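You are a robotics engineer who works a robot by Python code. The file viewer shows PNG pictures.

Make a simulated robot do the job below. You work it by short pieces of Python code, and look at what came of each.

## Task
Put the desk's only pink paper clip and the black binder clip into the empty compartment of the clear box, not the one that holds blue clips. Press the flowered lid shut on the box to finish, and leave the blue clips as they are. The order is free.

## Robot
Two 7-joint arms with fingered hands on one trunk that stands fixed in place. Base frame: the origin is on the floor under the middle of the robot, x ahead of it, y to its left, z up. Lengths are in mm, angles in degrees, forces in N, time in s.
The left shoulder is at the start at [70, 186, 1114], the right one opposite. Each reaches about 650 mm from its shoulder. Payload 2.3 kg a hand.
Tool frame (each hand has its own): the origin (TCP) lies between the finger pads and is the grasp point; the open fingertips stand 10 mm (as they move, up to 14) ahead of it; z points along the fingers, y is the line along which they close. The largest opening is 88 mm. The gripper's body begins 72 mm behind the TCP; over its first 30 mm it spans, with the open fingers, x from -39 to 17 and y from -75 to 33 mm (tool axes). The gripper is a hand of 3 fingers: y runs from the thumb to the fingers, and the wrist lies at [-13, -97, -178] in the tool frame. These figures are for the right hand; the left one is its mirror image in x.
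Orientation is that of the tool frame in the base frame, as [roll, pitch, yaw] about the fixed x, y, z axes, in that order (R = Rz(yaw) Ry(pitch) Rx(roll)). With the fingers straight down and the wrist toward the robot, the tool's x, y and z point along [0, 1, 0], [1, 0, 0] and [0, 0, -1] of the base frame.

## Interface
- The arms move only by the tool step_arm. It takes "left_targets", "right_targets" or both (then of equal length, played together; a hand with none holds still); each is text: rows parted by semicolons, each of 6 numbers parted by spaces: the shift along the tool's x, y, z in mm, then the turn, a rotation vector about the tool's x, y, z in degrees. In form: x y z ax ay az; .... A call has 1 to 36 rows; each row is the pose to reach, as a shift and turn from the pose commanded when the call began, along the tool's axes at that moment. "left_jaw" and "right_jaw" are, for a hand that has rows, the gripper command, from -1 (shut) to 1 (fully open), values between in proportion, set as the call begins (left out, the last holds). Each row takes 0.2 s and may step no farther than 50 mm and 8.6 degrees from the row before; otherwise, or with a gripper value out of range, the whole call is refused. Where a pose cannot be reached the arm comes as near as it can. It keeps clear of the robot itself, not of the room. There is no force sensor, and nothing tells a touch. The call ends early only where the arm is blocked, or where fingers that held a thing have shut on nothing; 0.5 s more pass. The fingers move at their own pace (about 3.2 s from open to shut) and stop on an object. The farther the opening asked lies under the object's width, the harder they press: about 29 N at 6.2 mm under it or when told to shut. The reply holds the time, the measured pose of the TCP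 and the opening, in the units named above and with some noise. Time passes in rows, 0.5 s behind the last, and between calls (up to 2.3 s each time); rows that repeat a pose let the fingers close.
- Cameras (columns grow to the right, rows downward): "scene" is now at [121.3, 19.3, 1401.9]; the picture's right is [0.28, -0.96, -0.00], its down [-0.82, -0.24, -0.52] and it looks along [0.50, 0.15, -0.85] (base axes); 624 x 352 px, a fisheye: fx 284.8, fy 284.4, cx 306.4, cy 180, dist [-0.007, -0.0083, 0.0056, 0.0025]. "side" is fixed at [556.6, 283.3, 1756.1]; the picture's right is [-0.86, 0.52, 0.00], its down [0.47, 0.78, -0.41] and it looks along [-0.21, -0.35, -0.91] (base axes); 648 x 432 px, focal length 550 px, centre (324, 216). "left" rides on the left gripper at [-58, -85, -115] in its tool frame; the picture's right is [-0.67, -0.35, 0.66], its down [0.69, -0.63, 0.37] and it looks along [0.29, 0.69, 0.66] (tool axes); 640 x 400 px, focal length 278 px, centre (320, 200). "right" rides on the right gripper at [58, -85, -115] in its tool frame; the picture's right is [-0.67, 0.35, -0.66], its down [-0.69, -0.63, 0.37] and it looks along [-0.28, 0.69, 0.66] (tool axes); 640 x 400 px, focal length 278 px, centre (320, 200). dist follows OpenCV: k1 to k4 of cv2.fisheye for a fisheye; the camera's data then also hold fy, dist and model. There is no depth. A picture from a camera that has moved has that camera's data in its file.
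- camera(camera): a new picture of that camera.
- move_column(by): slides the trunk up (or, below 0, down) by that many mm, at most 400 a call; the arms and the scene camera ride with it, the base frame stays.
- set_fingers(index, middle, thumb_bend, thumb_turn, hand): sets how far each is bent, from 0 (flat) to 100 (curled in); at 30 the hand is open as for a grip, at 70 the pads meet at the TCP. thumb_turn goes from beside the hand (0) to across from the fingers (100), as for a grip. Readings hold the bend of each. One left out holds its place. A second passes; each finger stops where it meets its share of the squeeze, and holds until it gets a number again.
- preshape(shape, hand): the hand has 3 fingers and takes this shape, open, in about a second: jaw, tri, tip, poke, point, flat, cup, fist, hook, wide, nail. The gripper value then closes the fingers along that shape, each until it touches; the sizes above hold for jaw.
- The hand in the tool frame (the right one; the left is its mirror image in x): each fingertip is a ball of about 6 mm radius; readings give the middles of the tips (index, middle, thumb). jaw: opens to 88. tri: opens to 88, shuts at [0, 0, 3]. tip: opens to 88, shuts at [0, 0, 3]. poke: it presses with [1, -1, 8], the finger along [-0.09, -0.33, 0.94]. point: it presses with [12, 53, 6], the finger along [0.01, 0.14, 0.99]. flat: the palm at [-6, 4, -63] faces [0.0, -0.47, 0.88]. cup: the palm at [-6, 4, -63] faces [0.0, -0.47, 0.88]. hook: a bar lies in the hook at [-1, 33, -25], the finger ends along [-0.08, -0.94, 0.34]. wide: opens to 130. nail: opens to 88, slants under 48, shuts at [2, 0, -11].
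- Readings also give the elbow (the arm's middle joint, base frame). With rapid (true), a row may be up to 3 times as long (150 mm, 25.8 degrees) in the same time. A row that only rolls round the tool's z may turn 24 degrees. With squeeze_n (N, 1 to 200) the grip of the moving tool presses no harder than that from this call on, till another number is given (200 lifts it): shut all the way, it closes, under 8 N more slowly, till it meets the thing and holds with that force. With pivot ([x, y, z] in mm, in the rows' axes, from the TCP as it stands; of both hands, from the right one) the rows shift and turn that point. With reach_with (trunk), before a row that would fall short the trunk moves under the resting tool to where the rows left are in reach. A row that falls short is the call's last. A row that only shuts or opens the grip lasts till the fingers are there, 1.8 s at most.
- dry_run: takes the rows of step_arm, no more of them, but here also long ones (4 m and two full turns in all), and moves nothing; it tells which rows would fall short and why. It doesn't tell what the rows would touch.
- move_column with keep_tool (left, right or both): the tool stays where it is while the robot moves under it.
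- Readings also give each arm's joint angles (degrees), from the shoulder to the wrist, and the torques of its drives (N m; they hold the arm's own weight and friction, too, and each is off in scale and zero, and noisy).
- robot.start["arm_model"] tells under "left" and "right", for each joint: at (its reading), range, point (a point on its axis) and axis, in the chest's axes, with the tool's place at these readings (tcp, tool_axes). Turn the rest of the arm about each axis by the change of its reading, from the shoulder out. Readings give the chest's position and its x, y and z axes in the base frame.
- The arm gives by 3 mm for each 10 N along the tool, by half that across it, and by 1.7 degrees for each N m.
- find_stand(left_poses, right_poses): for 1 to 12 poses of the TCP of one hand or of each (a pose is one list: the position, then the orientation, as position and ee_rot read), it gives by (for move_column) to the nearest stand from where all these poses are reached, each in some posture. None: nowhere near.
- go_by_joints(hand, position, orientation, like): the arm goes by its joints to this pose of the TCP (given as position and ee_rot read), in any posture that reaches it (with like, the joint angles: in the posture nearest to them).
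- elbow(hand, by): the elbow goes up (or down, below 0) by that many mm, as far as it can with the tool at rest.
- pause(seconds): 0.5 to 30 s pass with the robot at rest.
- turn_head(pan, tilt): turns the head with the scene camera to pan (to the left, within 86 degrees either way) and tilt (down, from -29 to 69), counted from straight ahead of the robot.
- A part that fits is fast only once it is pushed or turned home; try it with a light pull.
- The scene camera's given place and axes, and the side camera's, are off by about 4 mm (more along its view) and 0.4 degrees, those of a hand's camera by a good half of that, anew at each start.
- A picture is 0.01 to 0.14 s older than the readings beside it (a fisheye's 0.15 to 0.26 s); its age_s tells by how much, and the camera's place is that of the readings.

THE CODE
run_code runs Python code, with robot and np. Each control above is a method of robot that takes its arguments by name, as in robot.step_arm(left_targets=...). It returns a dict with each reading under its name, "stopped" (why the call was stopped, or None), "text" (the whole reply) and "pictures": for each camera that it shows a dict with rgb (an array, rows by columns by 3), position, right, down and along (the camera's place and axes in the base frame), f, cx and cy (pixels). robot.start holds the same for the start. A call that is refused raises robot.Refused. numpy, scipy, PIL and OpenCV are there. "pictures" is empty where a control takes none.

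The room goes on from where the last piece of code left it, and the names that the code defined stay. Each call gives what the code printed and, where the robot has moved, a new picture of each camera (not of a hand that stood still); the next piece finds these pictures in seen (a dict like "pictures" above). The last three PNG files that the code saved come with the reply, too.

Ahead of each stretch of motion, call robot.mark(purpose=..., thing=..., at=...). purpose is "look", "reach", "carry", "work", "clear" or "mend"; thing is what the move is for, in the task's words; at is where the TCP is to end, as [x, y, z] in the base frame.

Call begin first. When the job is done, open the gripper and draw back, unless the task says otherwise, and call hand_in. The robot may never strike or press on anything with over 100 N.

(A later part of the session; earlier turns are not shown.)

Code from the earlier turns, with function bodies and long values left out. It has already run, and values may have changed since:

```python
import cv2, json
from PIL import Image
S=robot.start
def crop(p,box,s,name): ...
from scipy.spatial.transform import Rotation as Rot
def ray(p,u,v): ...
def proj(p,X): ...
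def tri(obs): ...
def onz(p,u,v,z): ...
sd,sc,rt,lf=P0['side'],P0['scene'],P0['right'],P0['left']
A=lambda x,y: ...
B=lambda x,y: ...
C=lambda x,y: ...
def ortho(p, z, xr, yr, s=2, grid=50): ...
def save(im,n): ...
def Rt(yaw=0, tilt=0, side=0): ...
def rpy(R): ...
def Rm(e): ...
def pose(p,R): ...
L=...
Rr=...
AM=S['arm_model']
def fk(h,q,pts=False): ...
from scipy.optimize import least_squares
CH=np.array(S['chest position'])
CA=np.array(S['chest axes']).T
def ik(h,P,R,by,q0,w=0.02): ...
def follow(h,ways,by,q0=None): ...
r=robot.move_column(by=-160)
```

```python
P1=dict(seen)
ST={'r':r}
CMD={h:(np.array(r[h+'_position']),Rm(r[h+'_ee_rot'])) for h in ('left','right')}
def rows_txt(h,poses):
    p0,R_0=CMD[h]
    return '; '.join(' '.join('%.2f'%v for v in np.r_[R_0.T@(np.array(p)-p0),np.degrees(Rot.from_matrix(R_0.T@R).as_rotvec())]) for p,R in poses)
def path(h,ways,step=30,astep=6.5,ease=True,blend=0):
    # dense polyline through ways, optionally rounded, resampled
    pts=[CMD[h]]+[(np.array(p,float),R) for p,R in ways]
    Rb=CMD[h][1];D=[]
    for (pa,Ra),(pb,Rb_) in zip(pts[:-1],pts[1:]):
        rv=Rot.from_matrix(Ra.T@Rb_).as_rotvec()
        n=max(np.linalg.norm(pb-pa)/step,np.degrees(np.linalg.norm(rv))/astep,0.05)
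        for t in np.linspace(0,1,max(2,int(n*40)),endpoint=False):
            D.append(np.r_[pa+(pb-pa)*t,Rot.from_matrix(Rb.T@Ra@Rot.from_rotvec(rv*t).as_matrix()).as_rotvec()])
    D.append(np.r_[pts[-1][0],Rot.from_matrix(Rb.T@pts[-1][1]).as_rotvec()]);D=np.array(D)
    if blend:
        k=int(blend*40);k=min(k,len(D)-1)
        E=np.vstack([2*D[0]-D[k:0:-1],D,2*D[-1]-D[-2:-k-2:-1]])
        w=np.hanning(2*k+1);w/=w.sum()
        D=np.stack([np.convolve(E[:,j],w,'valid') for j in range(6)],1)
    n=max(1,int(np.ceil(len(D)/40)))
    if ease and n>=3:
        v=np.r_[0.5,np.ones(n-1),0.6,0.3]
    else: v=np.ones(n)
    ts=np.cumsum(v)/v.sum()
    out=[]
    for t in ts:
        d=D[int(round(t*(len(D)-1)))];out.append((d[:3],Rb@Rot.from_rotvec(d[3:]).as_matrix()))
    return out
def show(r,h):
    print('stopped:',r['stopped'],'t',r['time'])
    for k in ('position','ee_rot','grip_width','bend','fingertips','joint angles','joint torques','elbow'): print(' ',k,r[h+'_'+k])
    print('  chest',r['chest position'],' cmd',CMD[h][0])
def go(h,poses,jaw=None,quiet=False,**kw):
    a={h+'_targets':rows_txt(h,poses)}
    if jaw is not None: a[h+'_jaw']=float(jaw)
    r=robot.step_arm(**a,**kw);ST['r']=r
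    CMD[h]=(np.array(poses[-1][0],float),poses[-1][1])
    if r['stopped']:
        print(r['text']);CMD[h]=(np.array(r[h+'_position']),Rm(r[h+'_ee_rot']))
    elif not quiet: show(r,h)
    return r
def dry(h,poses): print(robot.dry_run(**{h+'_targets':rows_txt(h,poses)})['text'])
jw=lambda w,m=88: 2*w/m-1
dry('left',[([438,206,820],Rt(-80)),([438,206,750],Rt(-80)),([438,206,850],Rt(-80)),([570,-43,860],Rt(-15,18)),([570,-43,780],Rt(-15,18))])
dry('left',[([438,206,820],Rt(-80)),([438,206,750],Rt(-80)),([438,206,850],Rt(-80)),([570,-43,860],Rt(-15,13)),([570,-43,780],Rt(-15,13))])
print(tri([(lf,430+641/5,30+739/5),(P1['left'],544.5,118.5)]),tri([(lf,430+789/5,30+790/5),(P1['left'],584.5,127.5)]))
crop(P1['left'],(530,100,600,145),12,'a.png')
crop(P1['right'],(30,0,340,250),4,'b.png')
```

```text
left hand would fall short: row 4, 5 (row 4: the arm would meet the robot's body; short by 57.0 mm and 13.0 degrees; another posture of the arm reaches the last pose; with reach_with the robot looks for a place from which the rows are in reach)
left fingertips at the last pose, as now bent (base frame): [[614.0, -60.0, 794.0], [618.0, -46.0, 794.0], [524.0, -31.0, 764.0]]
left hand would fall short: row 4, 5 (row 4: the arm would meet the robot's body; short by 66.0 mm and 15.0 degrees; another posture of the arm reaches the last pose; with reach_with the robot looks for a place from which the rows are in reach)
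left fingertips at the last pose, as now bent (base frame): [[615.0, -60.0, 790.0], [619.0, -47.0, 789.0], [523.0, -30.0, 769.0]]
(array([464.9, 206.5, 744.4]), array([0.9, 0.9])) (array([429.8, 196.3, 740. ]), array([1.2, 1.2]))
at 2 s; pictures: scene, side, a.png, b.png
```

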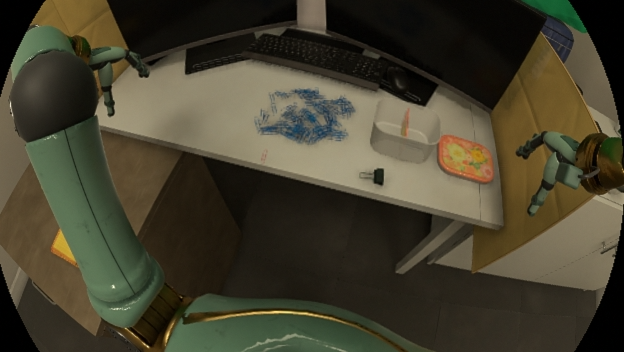

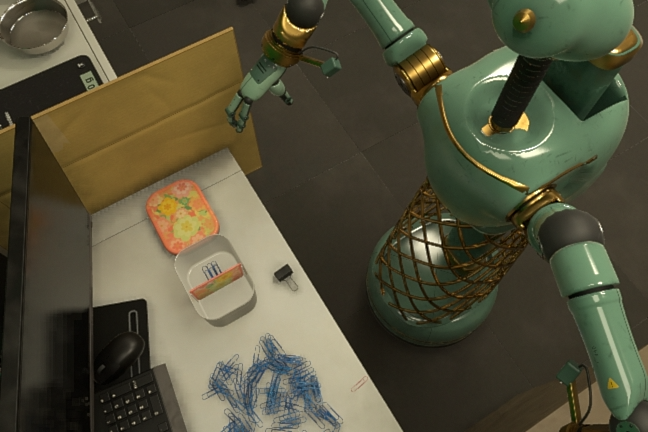

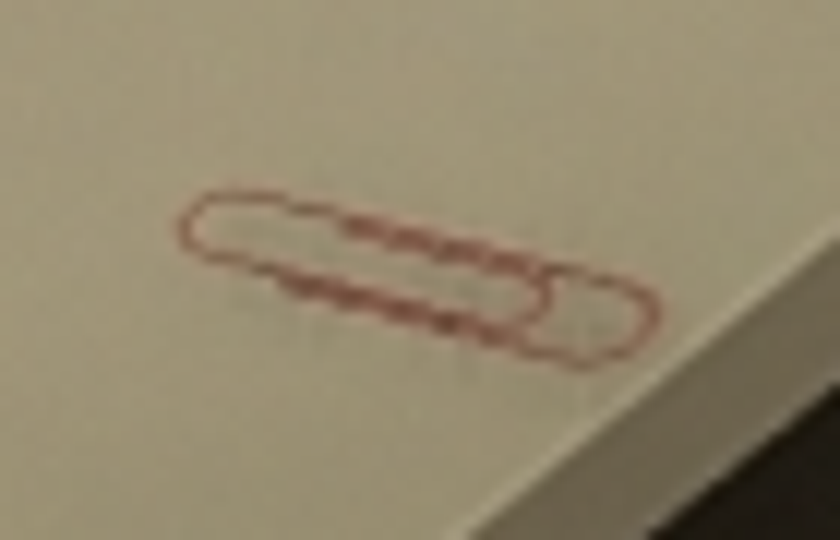

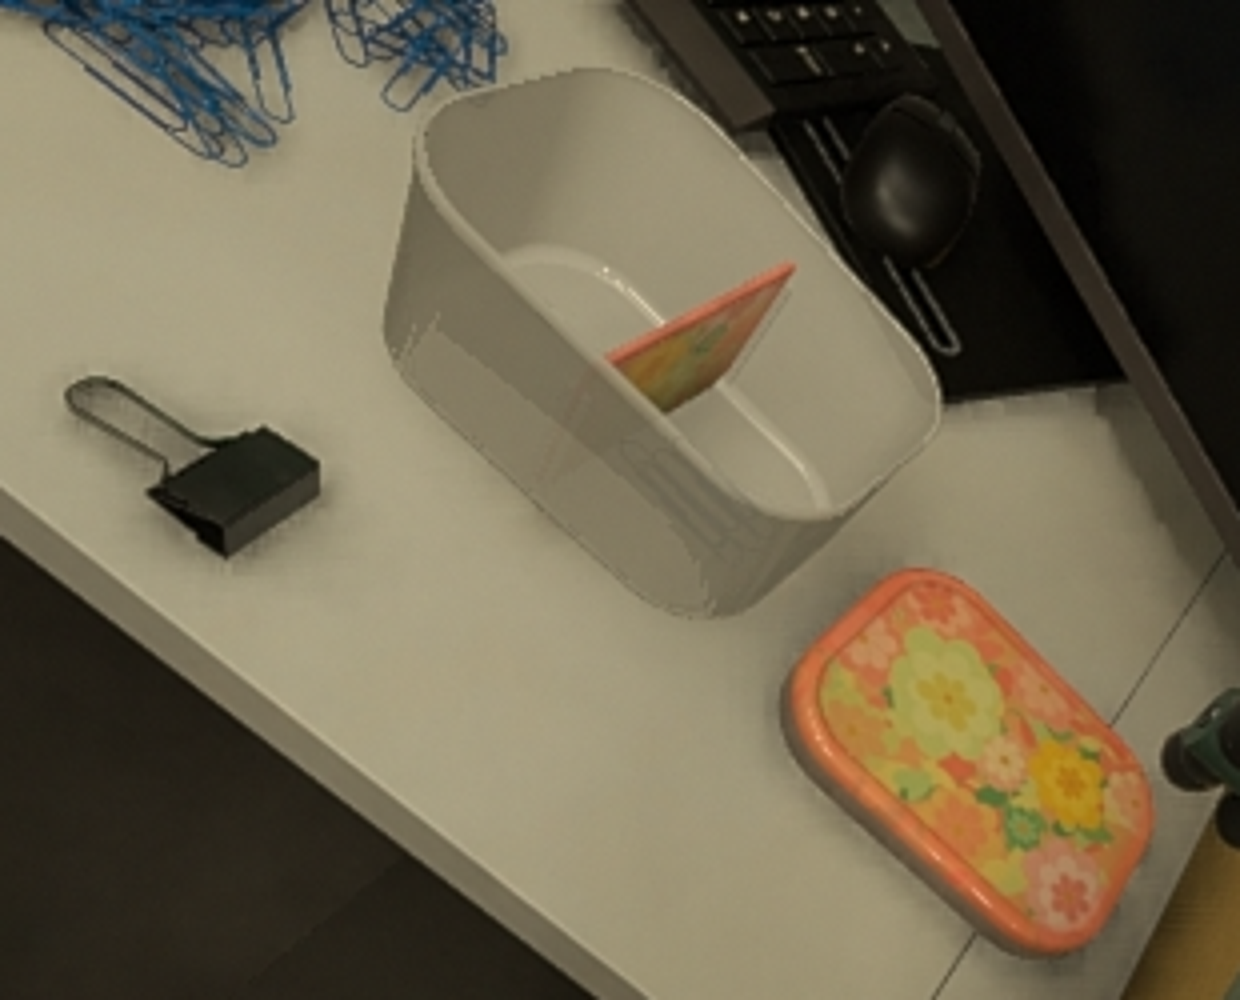

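```python
pre=[([438,206,820],Rt(-80)),([438,206,750],Rt(-80)),([438,206,850],Rt(-80))]
for yaw,tilt,side in [(-25,12,0),(-25,18,0),(-35,12,0),(-35,18,0),(-45,15,0),(-60,15,0),(-15,15,-10),(-25,15,-10),(-60,15,15),(-80,10,25),(-25,12,-15)]:
    t=robot.dry_run(left_targets=rows_txt('left',pre+[([565,-43,860],Rt(yaw,tilt,side)),([565,-43,785],Rt(yaw,tilt,side))]))['text']
    print(yaw,tilt,side,t.split('\n')[0][:230])
```

```text
-25 12 0 left hand would fall short: row 4, 5 (row 4: the arm would meet the robot's body; short by 47.0 mm and 10.0 degrees; another posture of the arm reaches the last pose; with reach_with the robot looks for a place from which the rows
-25 18 0 left hand would fall short: row 4 (row 4: the arm would meet the robot's body; short by 45.0 mm and 9.0 degrees; another posture of the arm reaches the last pose; with reach_with the robot looks for a place from which the rows are
-35 12 0 left hand would fall short: row 4 (row 4: the arm would meet the robot's body; short by 11.0 mm and 2.0 degrees; another posture of the arm reaches the last pose; with reach_with the robot looks for a place from which the rows are
-35 18 0 every row is in reach
-45 15 0 every row is in reach
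-60 15 0 left hand would fall short: row 4, 5 (row 4: the arm is stretched; short by 13.0 mm and 1.0 degrees; no clear posture reaches the last pose from here; it does with the tool turned by [-4.0, -14.0, 3.0] degrees about the base axes;
-15 15 -10 left hand would fall short: row 4 (row 4: the arm would meet the robot's body; short by 30.0 mm and 7.0 degrees; another posture of the arm reaches the last pose; with reach_with the robot looks for a place from which the rows are
-25 15 -10 left hand would fall short: row 4 (row 4: the arm would meet the robot's body; short by 10.0 mm and 2.0 degrees; another posture of the arm reaches the last pose; with reach_with the robot looks for a place from which the rows are
-60 15 15 every row is in reach
-80 10 25 every row is in reach
-25 12 -15 every row is in reach
at 2 s; pictures: scene, side
```

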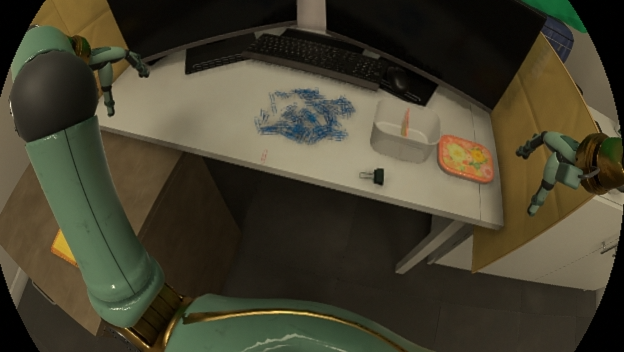

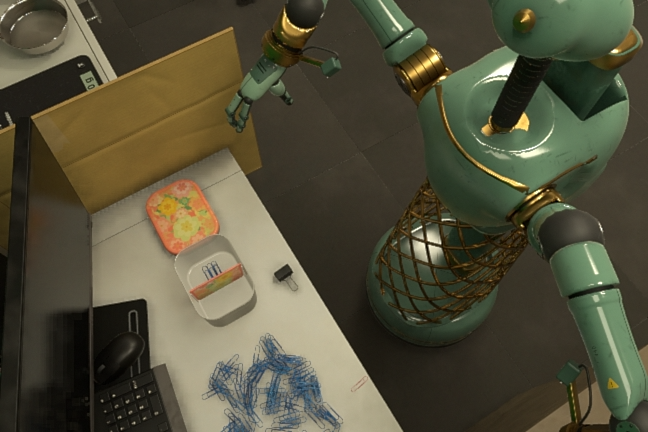

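```python
robot.mark(purpose='reach',thing='pink paper clip',at=[440,205,765])
r=robot.preshape(shape='nail',hand='left');show(r,'left')
ps=path('left',[([441,205,815],Rt(-80))],step=32,astep=7)
print(len(ps))
r=go('left',ps,jaw=jw(19))
```

```text
stopped: None t 3.2
  position [361.3, 411.0, 974.7]
  ee_rot [-179.9, -0.2, 89.8]
  grip_width 87.8
  bend [30.0, 92.0, 33.0, 97.0]
  fingertips [[-1.2, 48.8, 1.6], [6.3, -2.5, -37.2], [-0.3, -49.9, 0.2]]
  joint angles [153.3, 4.5, -69.5, 82.0, -120.2, 73.5, 102.6]
  joint torques [5.23, -2.47, -1.18, -2.17, 0.41, -0.09, 0.06]
  elbow [179.0, 225.5, 1152.0]
  chest [4.2, -0.0, 954.8]  cmd [361.4 409.2 974.3]
14
stopped: None t 7.0
  position [439.4, 204.4, 816.3]
  ee_rot [-179.9, 0.1, 10.2]
  grip_width 18.5
  bend [71.0, 93.0, 50.0, 100.0]
  fingertips [[-1.9, 16.7, -9.9], [7.4, -2.9, -39.4], [-0.6, -16.1, -11.1]]
  joint angles [128.5, 2.5, -28.4, 73.0, -121.7, 78.9, 55.2]
  joint torques [9.23, -0.32, -0.94, -1.63, 0.32, 0.28, 0.02]
  elbow [261.2, 205.0, 1079.9]
  chest [4.9, -0.6, 953.4]  cmd [441. 205. 815.]
at 7 s; pictures: scene, left, side
```

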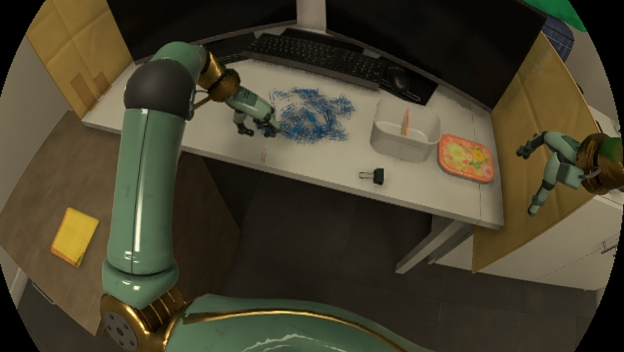

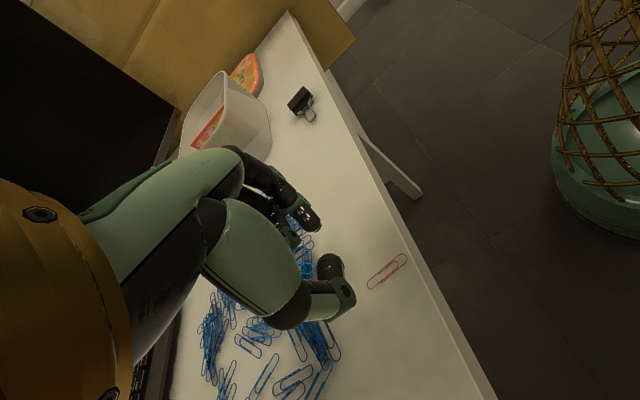

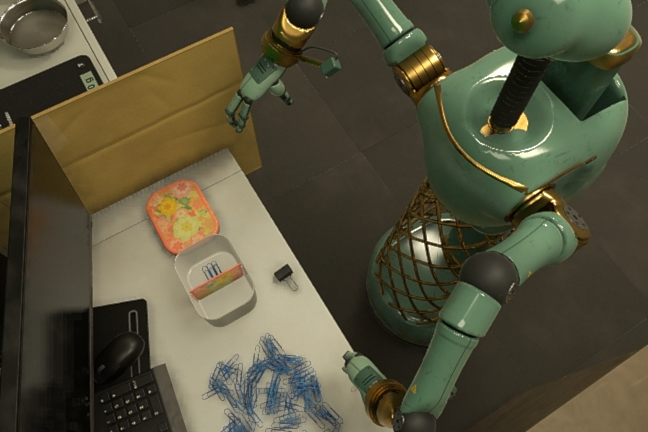

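```python
P2=dict(seen);r2=r
def toolpts(r,h,pts):
    return np.array(r[h+'_position'])+np.array(pts,float)@Rm(r[h+'_ee_rot']).T
def cropm(p,box,s,name,pts=(),gain=1.0,lines=()):
    im=Image.fromarray(p['rgb']).crop(box); im=np.array(im.resize((im.width*s,im.height*s),Image.BICUBIC))
    if gain!=1: im=(255*(im/255.)**(1/gain)).astype(np.uint8)
    for X in pts:
        u,v=proj(p,X)[0];cv2.drawMarker(im,(int((u-box[0])*s),int((v-box[1])*s)),(255,0,0),cv2.MARKER_CROSS,10,1)
    for Ln in lines:
        uv=((proj(p,Ln)-box[:2])*s).astype(np.int32);cv2.polylines(im,[uv],False,(0,255,0),1)
    if name: save(im,name)
    return im
cropm(P2['left'],(240,160,430,340),6,'a.png',toolpts(r,'left',r['left_fingertips']),gain=1.6)
cropm(P2['scene'],(210,70,310,175),9,'b.png',toolpts(r,'left',r['left_fingertips']),gain=1.4)
print({k:v for k,v in P2['left'].items() if k!='rgb'})
```

```text
{'position': array([367.1, 278.1, 929.3]), 'right': array([-0.7,  0.2, -0.7]), 'down': array([ 0.6,  0.7, -0.4]), 'along': array([ 0.4, -0.6, -0.7]), 'f': 277.8, 'cx': 320.0, 'cy': 200.0, 'age_s': 0.033}
at 7 s; pictures: a.png, b.png
```

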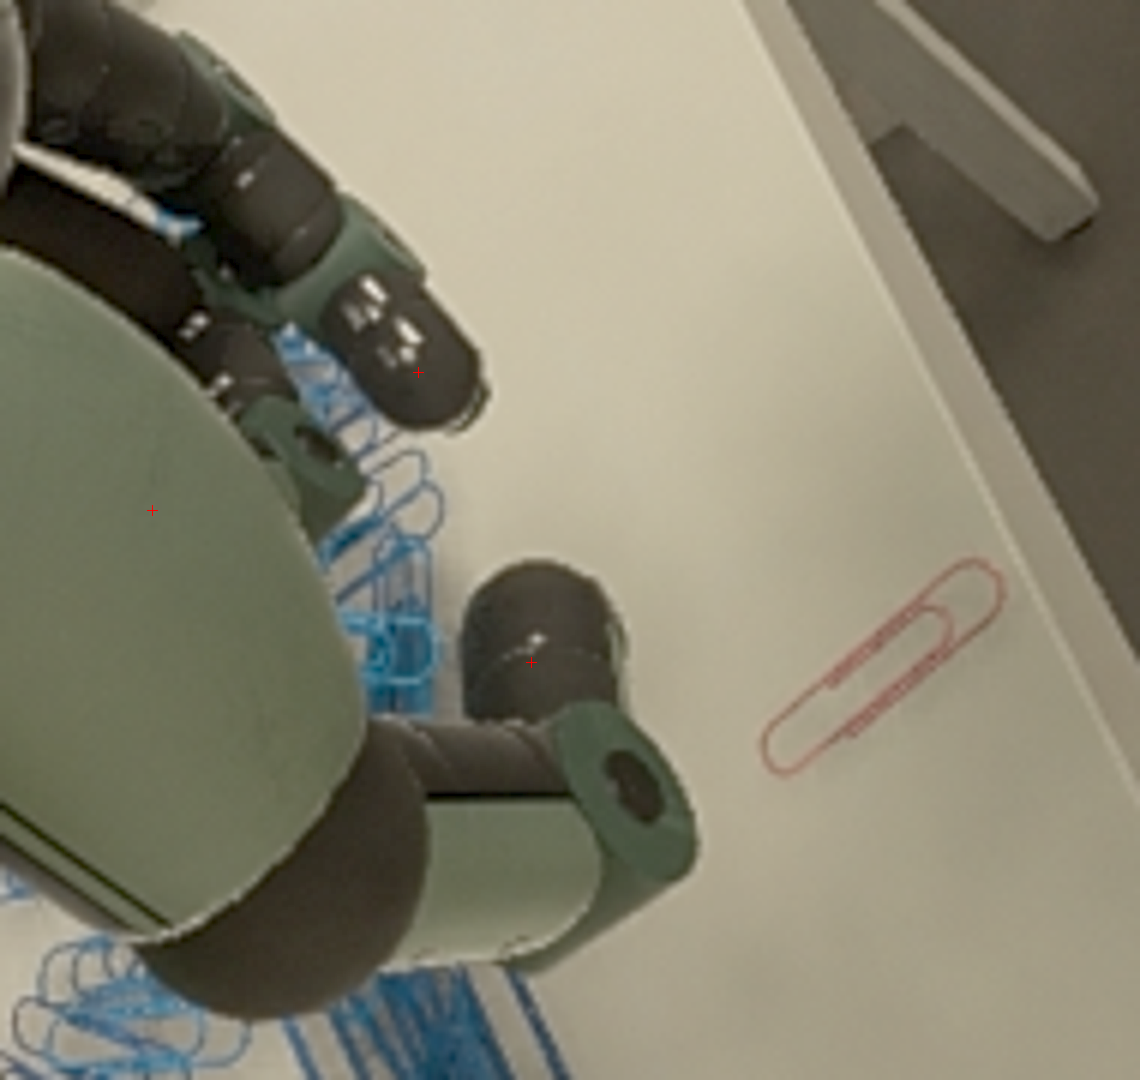

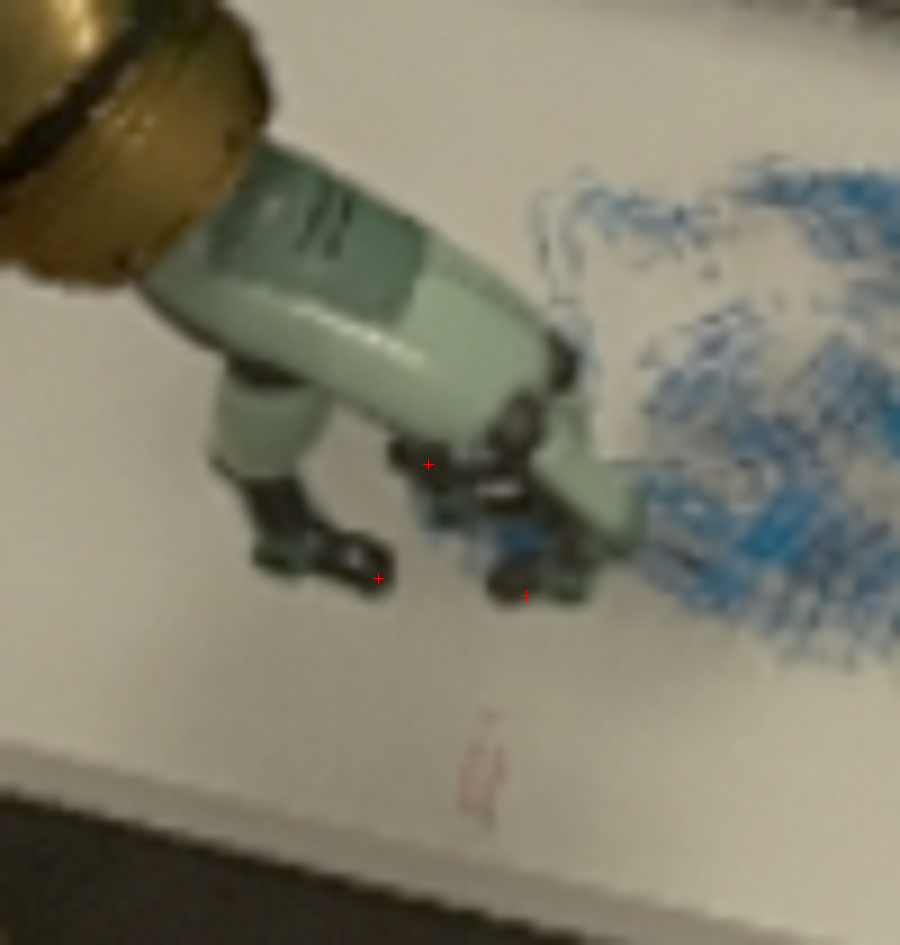

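```python
far=[(lf,558.2,177.8),(P1['left'],530+183/12,100+222/12),(P2['left'],240+768/6,160+762/6),A(888,922)]
near=[(lf,587.8,188),(P1['left'],530+657/12,100+322/12),(P2['left'],240+995/6,160+570/6),A(948,868)]
for o in (far,near):
    print(tri(o),tri(o[:3]),tri(o[1:3]))
    for z in (750,755,760): print(z,[onz(*a,z)[:2] for a in o])
xr=(400,600);yr=(-80,290)
z=755
ims=[ortho(p,z,xr,yr,s=2) for p in (lf,P1['left'],P2['left'],sd,rt,P1['right'])]
save(np.vstack([np.hstack(ims[0:2]),np.hstack(ims[2:4]),np.hstack(ims[4:6])]),'a.png')
```

```text
(array([455.2, 209.4, 760.4]), array([4.7, 2.6, 1.7, 5. ])) (array([463. , 205.5, 745.7]), array([2.8, 0.5, 3.2])) (array([440.7, 221.2, 786. ]), array([1.8, 1.8]))
750 [array([463.3, 208.7]), array([460.7, 207.8]), array([458.8, 204.7]), array([451.4, 204.4])]
755 [array([461.4, 210.1]), array([457.9, 209.9]), array([456.2, 206.7]), array([451.9, 204.8])]
760 [array([459.6, 211.6]), array([455.2, 212. ]), array([453.7, 208.8]), array([452.5, 205.2])]
(array([420.3, 202.8, 762. ]), array([3.7, 1.7, 1.1, 3.7])) (array([423.1, 201.3, 755.7]), array([2.7, 0.8, 2.2])) (array([417.5, 206.1, 767. ]), array([0.6, 0.6]))
750 [array([427.6, 200.1]), array([424.9, 199.2]), array([422.9, 197.9]), array([416.4, 198.7])]
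755 [array([426.1, 201.6]), array([422.7, 201.5]), array([421.4, 200.1]), array([417. , 199.1])]
760 [array([424.6, 203.1]), array([420.5, 203.7]), array([419.8, 202.4]), array([417.7, 199.6])]
at 7 s; pictures: a.png
```

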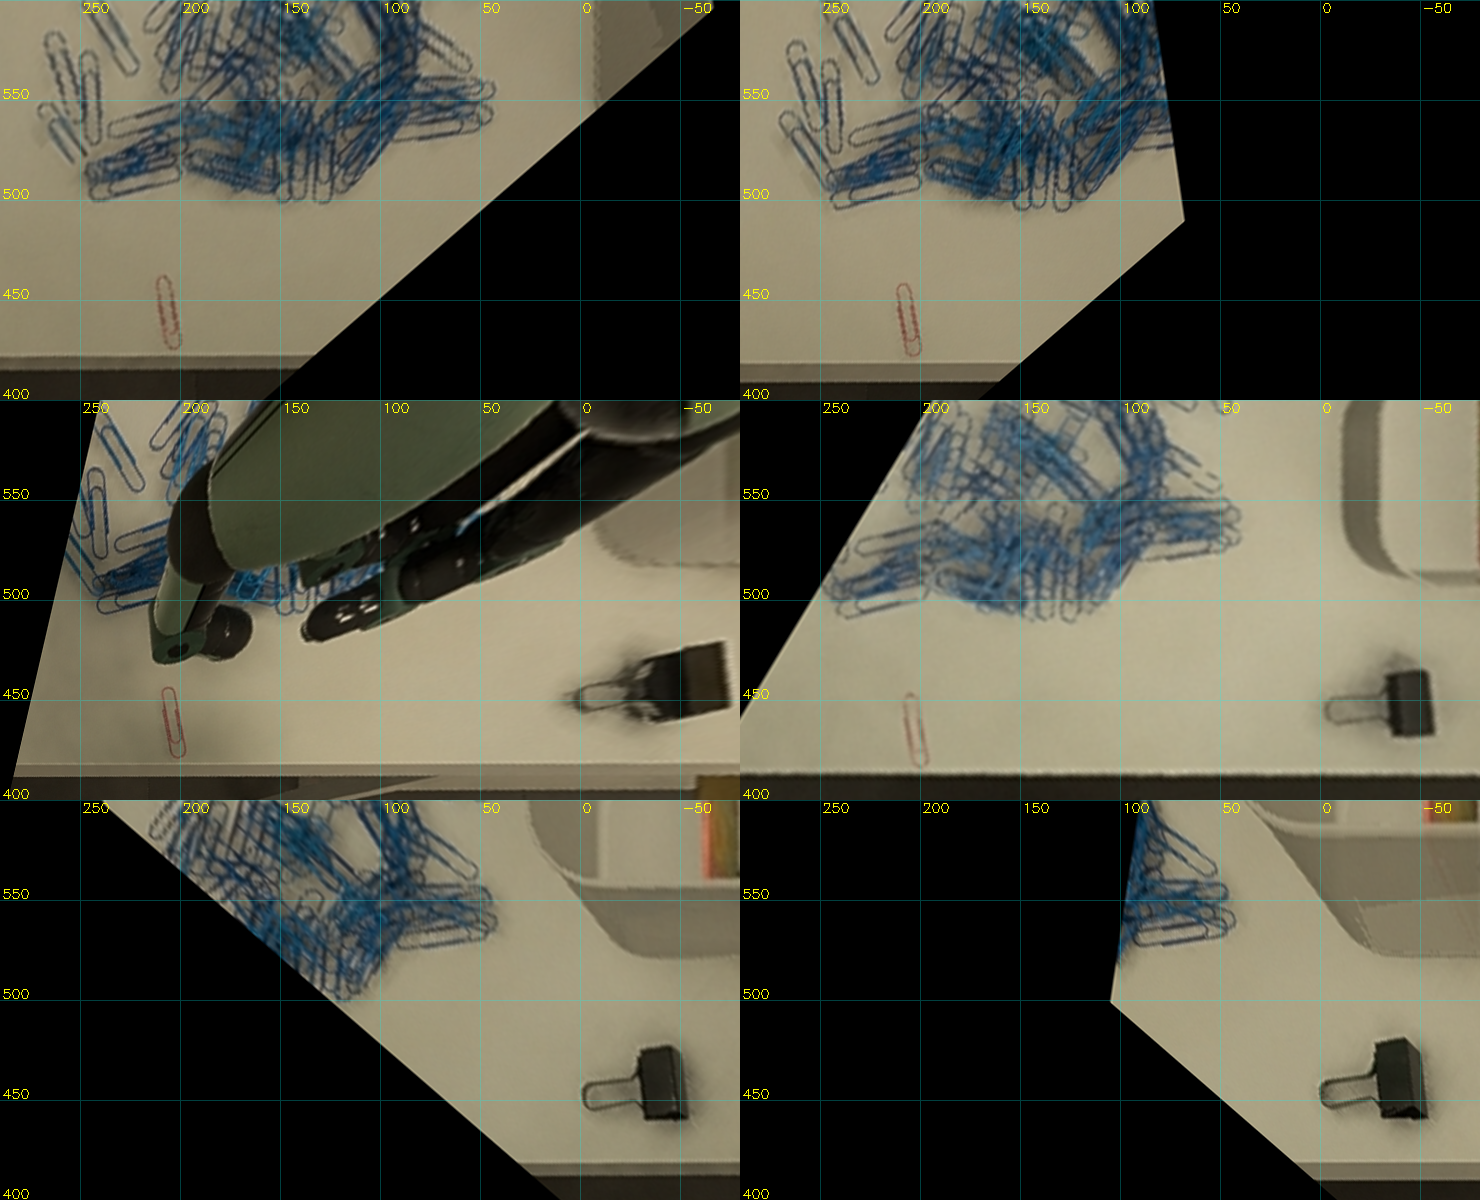

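```python
def opatch(p,z,c,hx,hy,s=3):
    im=ortho(p,z,(c[0]-hx,c[0]+hx),(c[1]-hy,c[1]+hy),s=s,grid=0).astype(np.float32)
    return im
def hp(im,s=3,ch=None):
    g=np.log(im[...,1]+im[...,0]+20) if ch is None else np.log(im[...,1]+10)-np.log(im[...,0]+10)
    return cv2.GaussianBlur(g,(0,0),0.9*s)-cv2.GaussianBlur(g,(0,0),4*s)
def match(ref,p,z,c,hx,hy,m=14,s=3,ch=None):
    uv=proj(p,[[c[0]+a*hx,c[1]+b*hy,z] for a in(-1,1) for b in (-1,1)]);H,W=p['rgb'].shape[:2]
    if uv.min()<0 or uv[:,0].max()>W or uv[:,1].max()>H or (np.array([c[0],c[1],z])-p['position'])@p['along']<0: return None
    t=hp(opatch(ref,z,c,hx+m,hy+m),ch=ch)[m*s:-m*s,m*s:-m*s];I=hp(opatch(p,z,c,hx+m,hy+m),ch=ch)
    R=cv2.matchTemplate(I,t,cv2.TM_CCOEFF_NORMED);i,j=np.unravel_index(R.argmax(),R.shape)
    X=[c[0]-(i-m*s)/s,c[1]-(j-m*s)/s,z]
    return proj(p,X)[0],R.max(),np.array(X[:2])-c
PICS={'l0':(lf,'left'),'l1':(P1['left'],'left'),'l2':(P2['left'],'left'),'r0':(rt,'right'),'r1':(P1['right'],'right'),'sd':(sd,'side'),'s0':(sc,'scene'),'s1':(P1['scene'],'scene')}
feats=[('l1',(440,205),22,9,0),('l1',(550,245),22,9,0),('l1',(578,234),22,14,0),('l1',(503,224),12,24,0),('l1',(505,135),14,20,0),('r0',(542,60),18,20,0),('r0',(577,66),14,16,0),('r0',(608,50),14,12,0),('r0',(678,80),14,10,0),('r0',(452,-12),12,13,2),
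       ('r0',(581,-222),25,25,1),('r0',(594,-281),22,22,1),('r0',(552,-300),18,18,1),('r0',(540,-232),12,16,1)]
OBS=[];X0=[];LV=[]
for k,(rf,c,hx,hy,lv) in enumerate(feats):
    z=757 if lv!=1 else 775
    if lv==1: c=onz(rt,*proj(rt,[c[0],c[1],760])[0],775)[:2]
    X0.append([c[0],c[1],z]);LV.append(lv);line=''
    for n,(p,cam) in PICS.items():
        m=match(PICS[rf][0],p,z,np.array(c,float),hx,hy,ch=1 if lv==1 else None)
        if m is not None and m[1]>0.62: OBS.append((n,k,m[0]));line+=' %s %.2f %s'%(n,m[1],m[2])
    print(k,line)
def corr(p,e):
    q=dict(p);M=np.stack([p['right'],p['down'],p['along']],1);M2=M@Rot.from_rotvec(np.radians(e[3:6])).as_matrix()
    q['position']=p['position']+M@e[:3];q['right'],q['down'],q['along']=M2.T;return q
cams=['left','right','side','scene']
def bundle(extra=None):
    names=list(PICS);nF=len(X0)
    def unpack(x):
        return x[:24].reshape(4,6),x[24:24+6*len(names)].reshape(-1,6),x[24+6*len(names):-2].reshape(-1,3),x[-2:]
    def f(x):
        ce,pe,X,zz=unpack(x);res=[]
        Q={n:corr(PICS[n][0],ce[cams.index(PICS[n][1])]+pe[i]) for i,n in enumerate(names)}
        for n,k,uv in OBS: res+=list((proj(Q[n],X[k])[0]-uv)/0.35)
        for i in range(4):
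            sc_=0.55 if i<2 else 1
            res+=list(ce[i]/(sc_*np.array([3,3,4,.3,.3,.3])))
        res+=list((pe/np.array([.4,.4,.4,.08,.08,.08])).ravel())
        for k in range(nF):
            if LV[k]<2: res.append((X[k,2]-zz[LV[k]])/0.6)
        if extra: res+=list(extra(ce,X,zz))
        return np.array(res)
    x0=np.r_[np.zeros(24+6*len(names)),np.ravel(X0),757,775]
    s=least_squares(f,x0,loss='soft_l1',f_scale=2)
    sg=np.sqrt(np.diag(np.linalg.inv(s.jac.T@s.jac)))
    return unpack(s.x),unpack(sg),s.cost
(ce,pe,X,zz),sg,cost=bundle()
np.set_printoptions(precision=2)
print(ce,pe,X,zz,sg[3],sg[2][0],cost,len(OBS),sep='\n')
```

```text
0  l0 0.94 [4. 0.] l1 1.00 [0. 0.] l2 0.93 [-1.3 -2.3] sd 0.80 [-0.7 -3.3] s0 0.64 [1. 1.] s1 0.75 [-0.7 -1. ]
1  l0 0.93 [4.7 0.3] l1 1.00 [0. 0.] s1 0.67 [ 1.3 -0.7]
2  l0 0.93 [5.3 0.7] l1 1.00 [0. 0.] s0 0.64 [1.  0.7] s1 0.73 [-0.7 -1.3]
3  l0 0.88 [4.3 0.3] l1 1.00 [0. 0.] l2 0.68 [-3.3 -1.7]
4  l0 0.88 [ 4.3 -0.3] l1 1.00 [0. 0.] sd 0.78 [-4.3 -4.7]
5  l0 0.76 [3.7 4.3] r0 1.00 [0. 0.] r1 0.79 [1.3 0.7]
6  l0 0.72 [3. 4.] r0 1.00 [0. 0.] r1 0.94 [1.3 0.7] sd 0.71 [-6.  -0.7]
7  l0 0.81 [4. 3.] r0 1.00 [0. 0.] r1 0.88 [1.7 0.7] sd 0.89 [-5.7 -1. ] s0 0.71 [-2.7  4. ]
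8  l0 0.75 [3. 5.] r0 1.00 [0. 0.] sd 0.83 [-6.3  0. ] s0 0.62 [-2.  4.]
9  l2 0.70 [-1.3  7.7] r0 1.00 [0. 0.] r1 0.95 [1.  0.3] sd 0.86 [-6.7  0. ] s0 0.70 [-1.3  5.3] s1 0.69 [-1.7  4. ]
10  r0 1.00 [0. 0.] r1 0.99 [-0.7 -0.3] sd 0.99 [-4.7  2.3] s0 0.91 [-5.7  7. ] s1 0.92 [-8.7  8.3]
11  r0 1.00 [0. 0.] r1 0.99 [-1.  -0.3] sd 0.98 [-4.7  2. ] s0 0.88 [-6.3  7.7] s1 0.90 [-9.7  9.3]
12  r0 1.00 [0. 0.] r1 0.99 [-1.  -0.3] sd 0.98 [-5.  2.] s0 0.89 [-6.3  7.7] s1 0.91 [-9.   9.7]
13  r0 1.00 [0. 0.] r1 0.99 [-1.  -0.3] sd 0.99 [-4.7  2.3] s0 0.92 [-5.3  7.7] s1 0.93 [-8.   8.7]
[[-0.63  0.1  -3.12 -0.03  0.11  0.21]
 [-1.46  0.97  1.45 -0.09 -0.07 -0.05]
 [-0.44 -0.43 -2.15 -0.17 -0.26 -0.33]
 [ 1.22  1.61 -2.14 -0.02  0.19 -0.39]]
[[ 0.31  0.07 -0.08 -0.04  0.15  0.05]
 [-0.21 -0.07  0.14 -0.   -0.07 -0.03]
 [-0.12  0.01 -0.14  0.04 -0.02  0.03]
 [ 0.18 -0.01 -0.14  0.02  0.02  0.03]
 [-0.27  0.07  0.19 -0.04 -0.04 -0.04]
 [-0.01 -0.01 -0.02 -0.01 -0.02 -0.02]
 [ 0.03  0.02  0.06 -0.01  0.   -0.02]
 [-0.01  0.01 -0.08  0.01  0.01  0.  ]]
[[ 440.77  202.12  752.74]
 [ 552.13  243.03  753.21]
 [ 580.39  231.99  753.11]
 [ 504.07  222.08  753.18]
 [ 505.77  131.46  753.32]
 [ 542.06   60.53  753.24]
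 [ 576.7    66.27  753.42]
 [ 607.88   50.04  753.68]
 [ 678.29   80.97  752.99]
 [ 451.81  -11.73  753.48]
 [ 575.   -221.82  765.66]
 [ 587.91 -279.97  765.45]
 [ 546.57 -298.77  765.49]
 [ 534.77 -231.7   765.54]]
[753.21 765.53]
[2.01 2.2 ]
[0.93 0.89 2.05]
26.184389051845805
61
at 7 s; pictures: none, as the robot has not moved
```

```python
CE={c:ce[i] for i,c in enumerate(cams)}
cp=lambda p,c: corr(p,CE[c])
for pp,ff,nn in ((P2['left'],far[2],near[2]),(P1['left'],far[1],near[1])):
    q=cp(pp,'left');a=onz(q,*ff[1:],752.7);b=onz(q,*nn[1:],752.7);print(a,b,(a+b)/2,np.degrees(np.arctan2(*(a-b)[[1,0]])),np.linalg.norm(a-b))
c=robot.camera(camera='left');print(c.keys());print(c['text']);print(c['pictures']['left']['position'],P2['left']['position'])
```

```text
[457.83 207.01 752.7 ] [421.98 200.39 752.7 ] [439.91 203.7  752.7 ] 10.458207016913974 36.45509031648623
[456.8  207.84 752.7 ] [421.14 199.32 752.7 ] [438.97 203.58 752.7 ] 13.439413116935668 36.66411310127817
dict_keys(['stopped', 'text', 'taken', 'pictures'])
taken
[367.1 278.1 929.3] [367.1 278.1 929.3]
at 7 s; pictures: none, as the robot has not moved
```

```python
CMD['left']=(np.array(r2['left_position']),Rt(-80))
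robot.mark(purpose='reach',thing='pink paper clip',at=[441,204,748])
r3=go('left',path('left',[([441.1,204.2,756],Rt(-80))],step=18))
```

```text
stopped: None t 8.5
  position [441.3, 205.7, 755.4]
  ee_rot [-179.9, 0.1, 10.2]
  grip_width 18.5
  bend [71.0, 93.0, 50.0, 100.0]
  fingertips [[-1.9, 16.7, -9.9], [7.4, -2.9, -39.4], [-0.6, -16.1, -11.1]]
  joint angles [119.5, 4.1, -26.1, 72.6, -118.2, 72.6, 49.1]
  joint torques [9.5, -0.45, -0.86, -1.36, 0.31, 0.21, 0.01]
  elbow [275.3, 212.7, 1045.9]
  chest [5.0, -0.5, 953.4]  cmd [441.1 204.2 756. ]
at 9 s; pictures: scene, left, side
```

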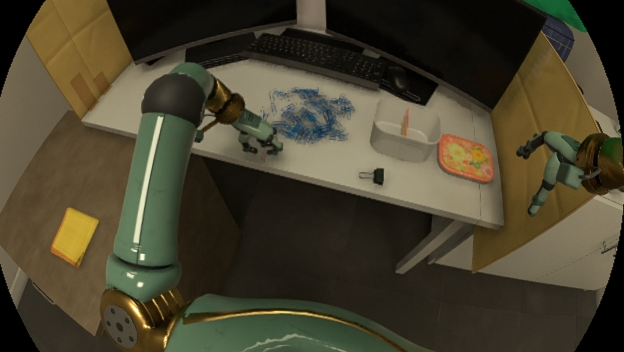

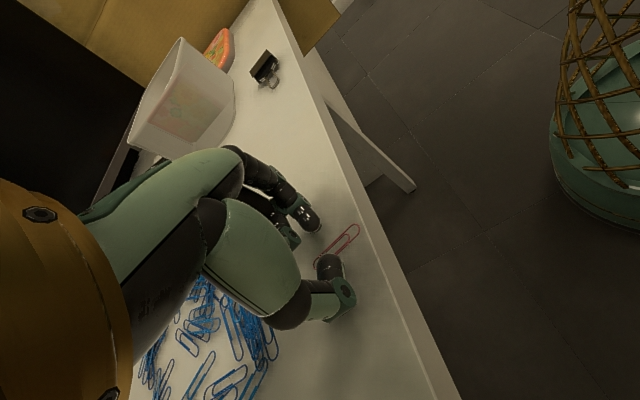

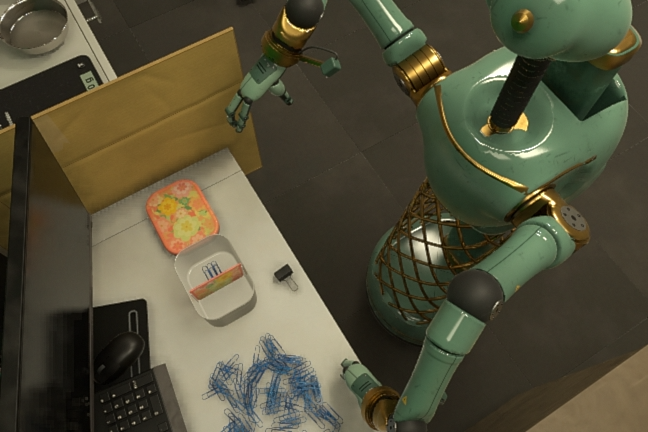

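```python
P3=dict(seen)
q=cp(P3['left'],'left')
tips=toolpts(r3,'left',r3['left_fingertips']);print(tips)
dn=[[t[0],t[1],752.5] for t in tips[[0,2]]]
cropm(q,(270,190,390,320),8,'a.png',list(tips[[0,2]])+dn+[[439.9,203.7,752.7]],gain=1.6)
cropm(cp(P3['scene'],'scene'),(225,110,300,180),12,'b.png',tips,gain=1.4)
```

```text
[[442.41 188.91 765.27]
 [448.15 209.81 794.79]
 [437.88 221.42 766.53]]
at 9 s; pictures: a.png, b.png
```

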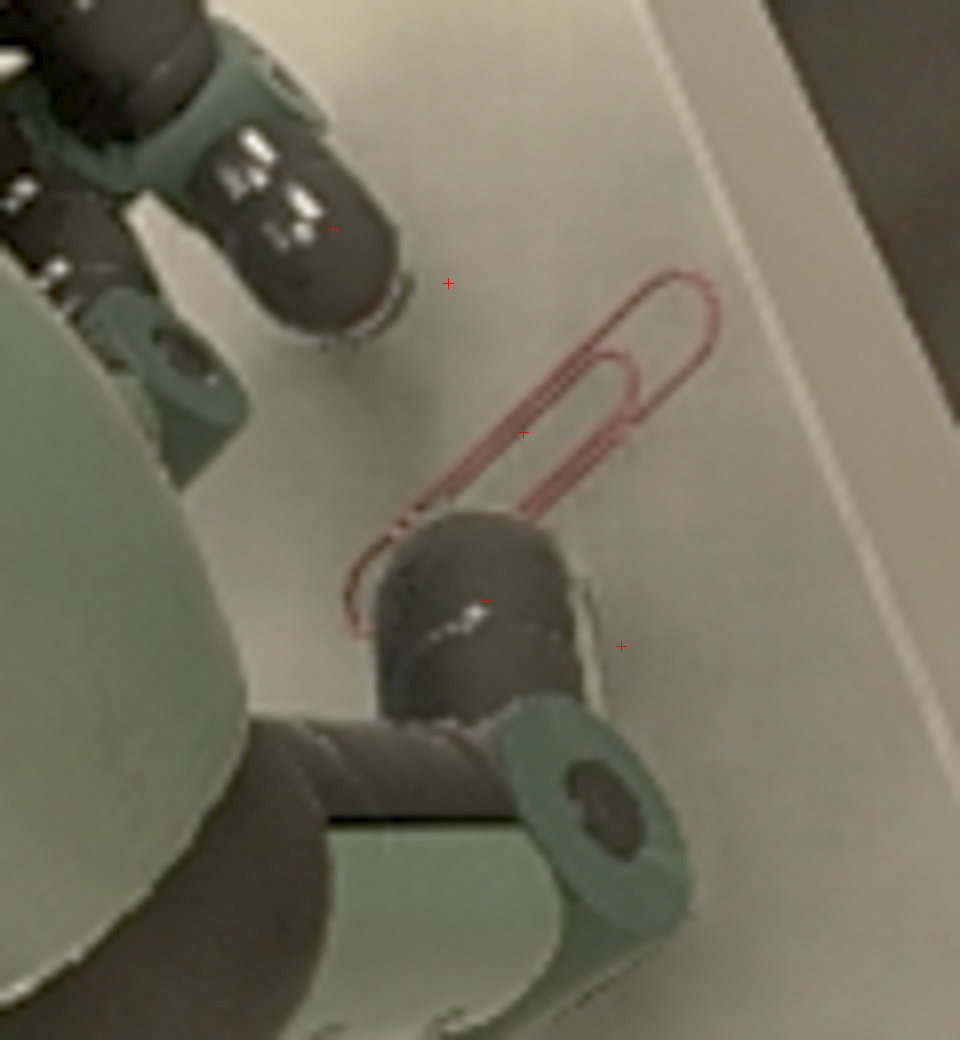

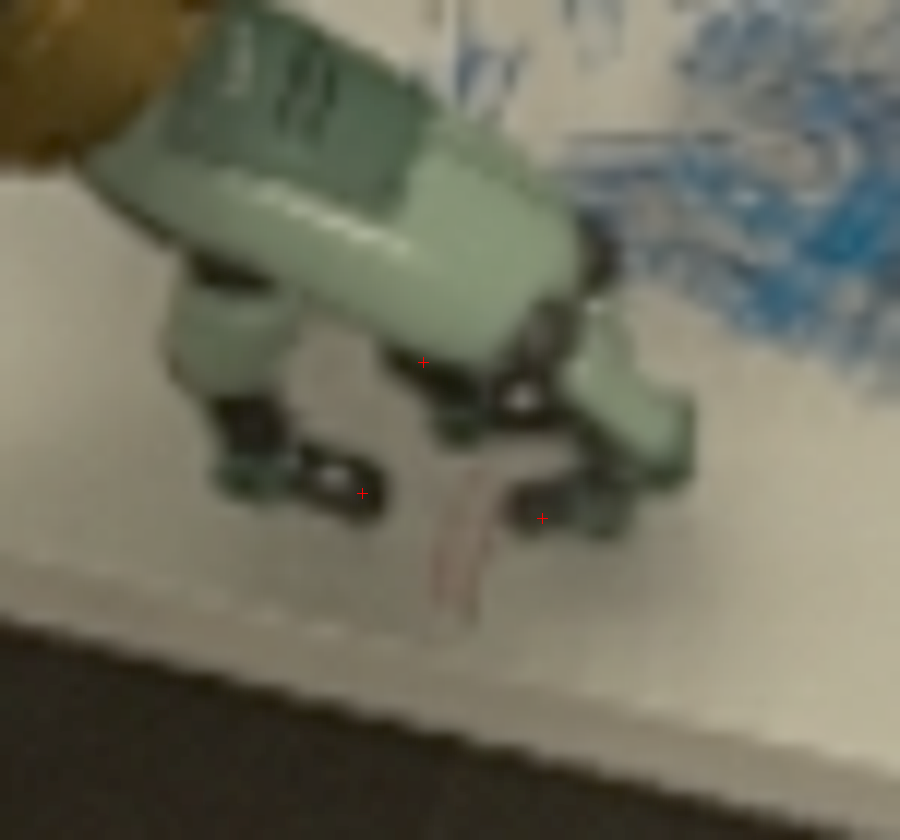

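```python
PICS['l3']=(P3['left'],'left')
ims=[ortho(cp(p,'left'),752.5,(405,600),(150,280),s=5,grid=10) for p in (P2['left'],P3['left'])]
save(np.hstack(ims),'a.png')
for c,hx,hy in [((428,201.5),9,7),((548,243),20,7),((577,233),20,13),((510,241),14,7),((598,200),16,12)]:
    m=match(P2['left'],P3['left'],753,np.array(c,float),hx,hy,m=8);print(c,m)
```

```text
(428, 201.5) (array([351.82, 233.91]), np.float32(0.9046613), array([-0.33,  2.33]))
(548, 243) None
(577, 233) None
(510, 241) (array([260.67, 366.82]), np.float32(0.8752545), array([-0.33,  2.33]))
(598, 200) (array([185.83, 344.23]), np.float32(0.9389877), array([-2.67,  3.  ]))
at 9 s; pictures: a.png
```

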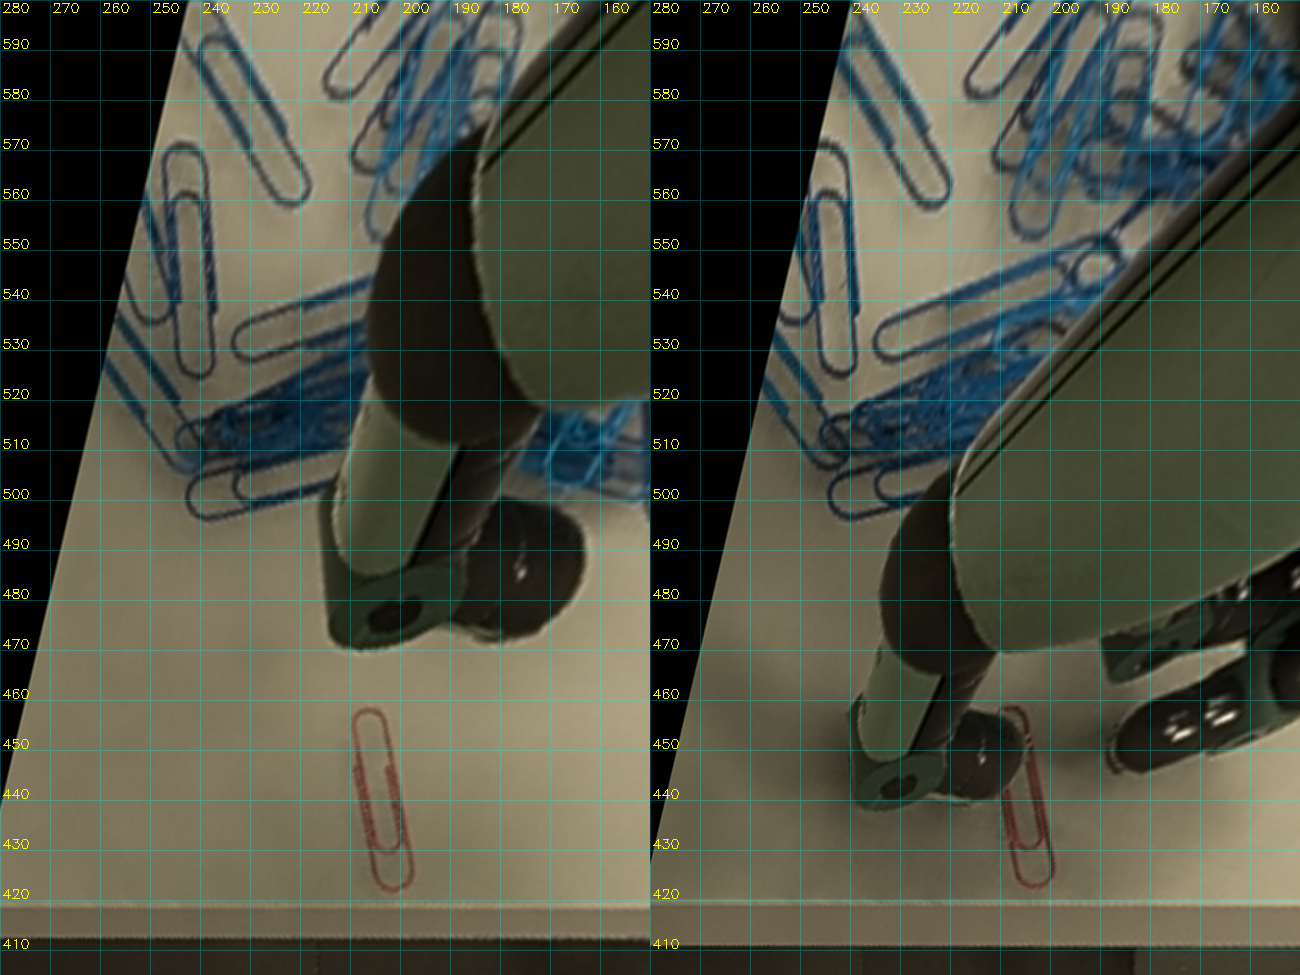

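```python
p=CMD['left'][0].copy()
r4=go('left',[(p+[0,0,-4],Rt(-80)),(p+[0,0,-7],Rt(-80)),(p+[0,0,-8.5],Rt(-80))])
```

```text
stopped: None t 9.4
  position [441.4, 204.8, 744.8]
  ee_rot [-179.9, 0.1, 10.2]
  grip_width 18.5
  bend [71.0, 93.0, 50.0, 100.0]
  fingertips [[-1.9, 16.7, -9.9], [7.4, -2.9, -39.4], [-0.6, -16.1, -11.1]]
  joint angles [118.0, 4.4, -25.7, 72.0, -117.7, 71.8, 48.4]
  joint torques [9.1, -0.32, -0.88, -1.51, 0.29, 0.28, 0.04]
  elbow [280.1, 215.8, 1041.0]
  chest [4.9, -0.5, 953.4]  cmd [441.1 204.2 747.5]
at 9 s; pictures: scene, left, side
```

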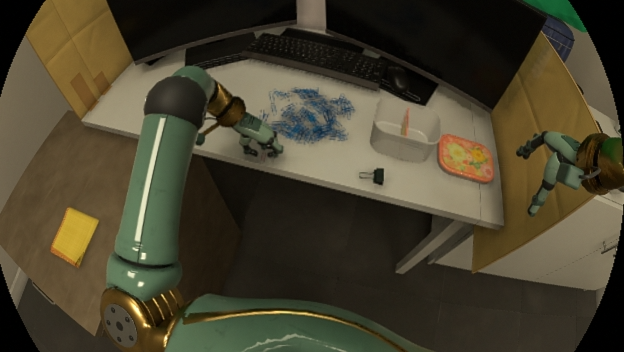

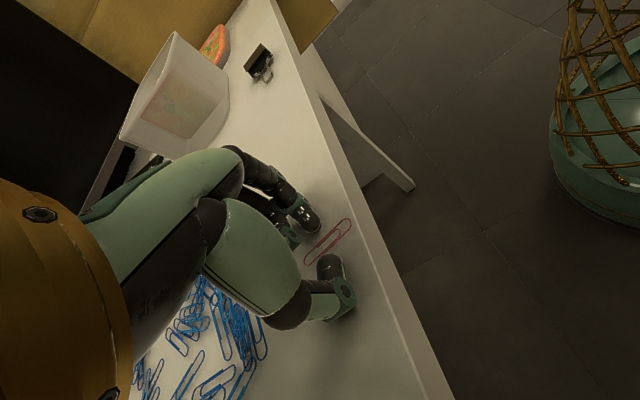

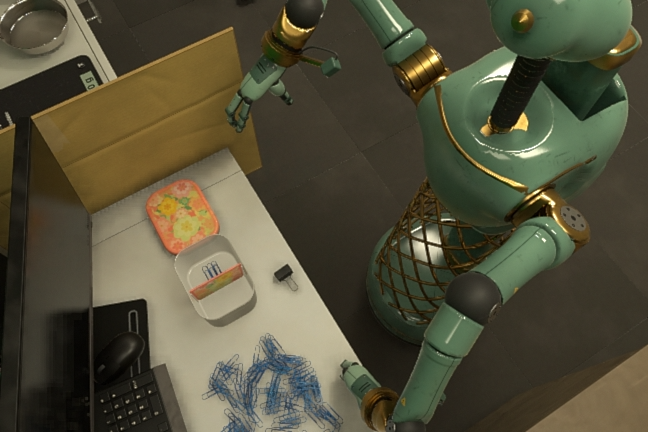

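```python
P4=dict(seen)
q=cp(P4['left'],'left')
tips=toolpts(r4,'left',r4['left_fingertips']);print(tips)
dn=[[t[0],t[1],752] for t in tips[[0,2]]]
cropm(q,(270,190,390,320),8,'a.png',dn,gain=1.6);
```

```text
[[442.51 188.01 754.67]
 [448.25 208.91 784.19]
 [437.98 220.52 755.93]]
at 9 s; pictures: a.png
```

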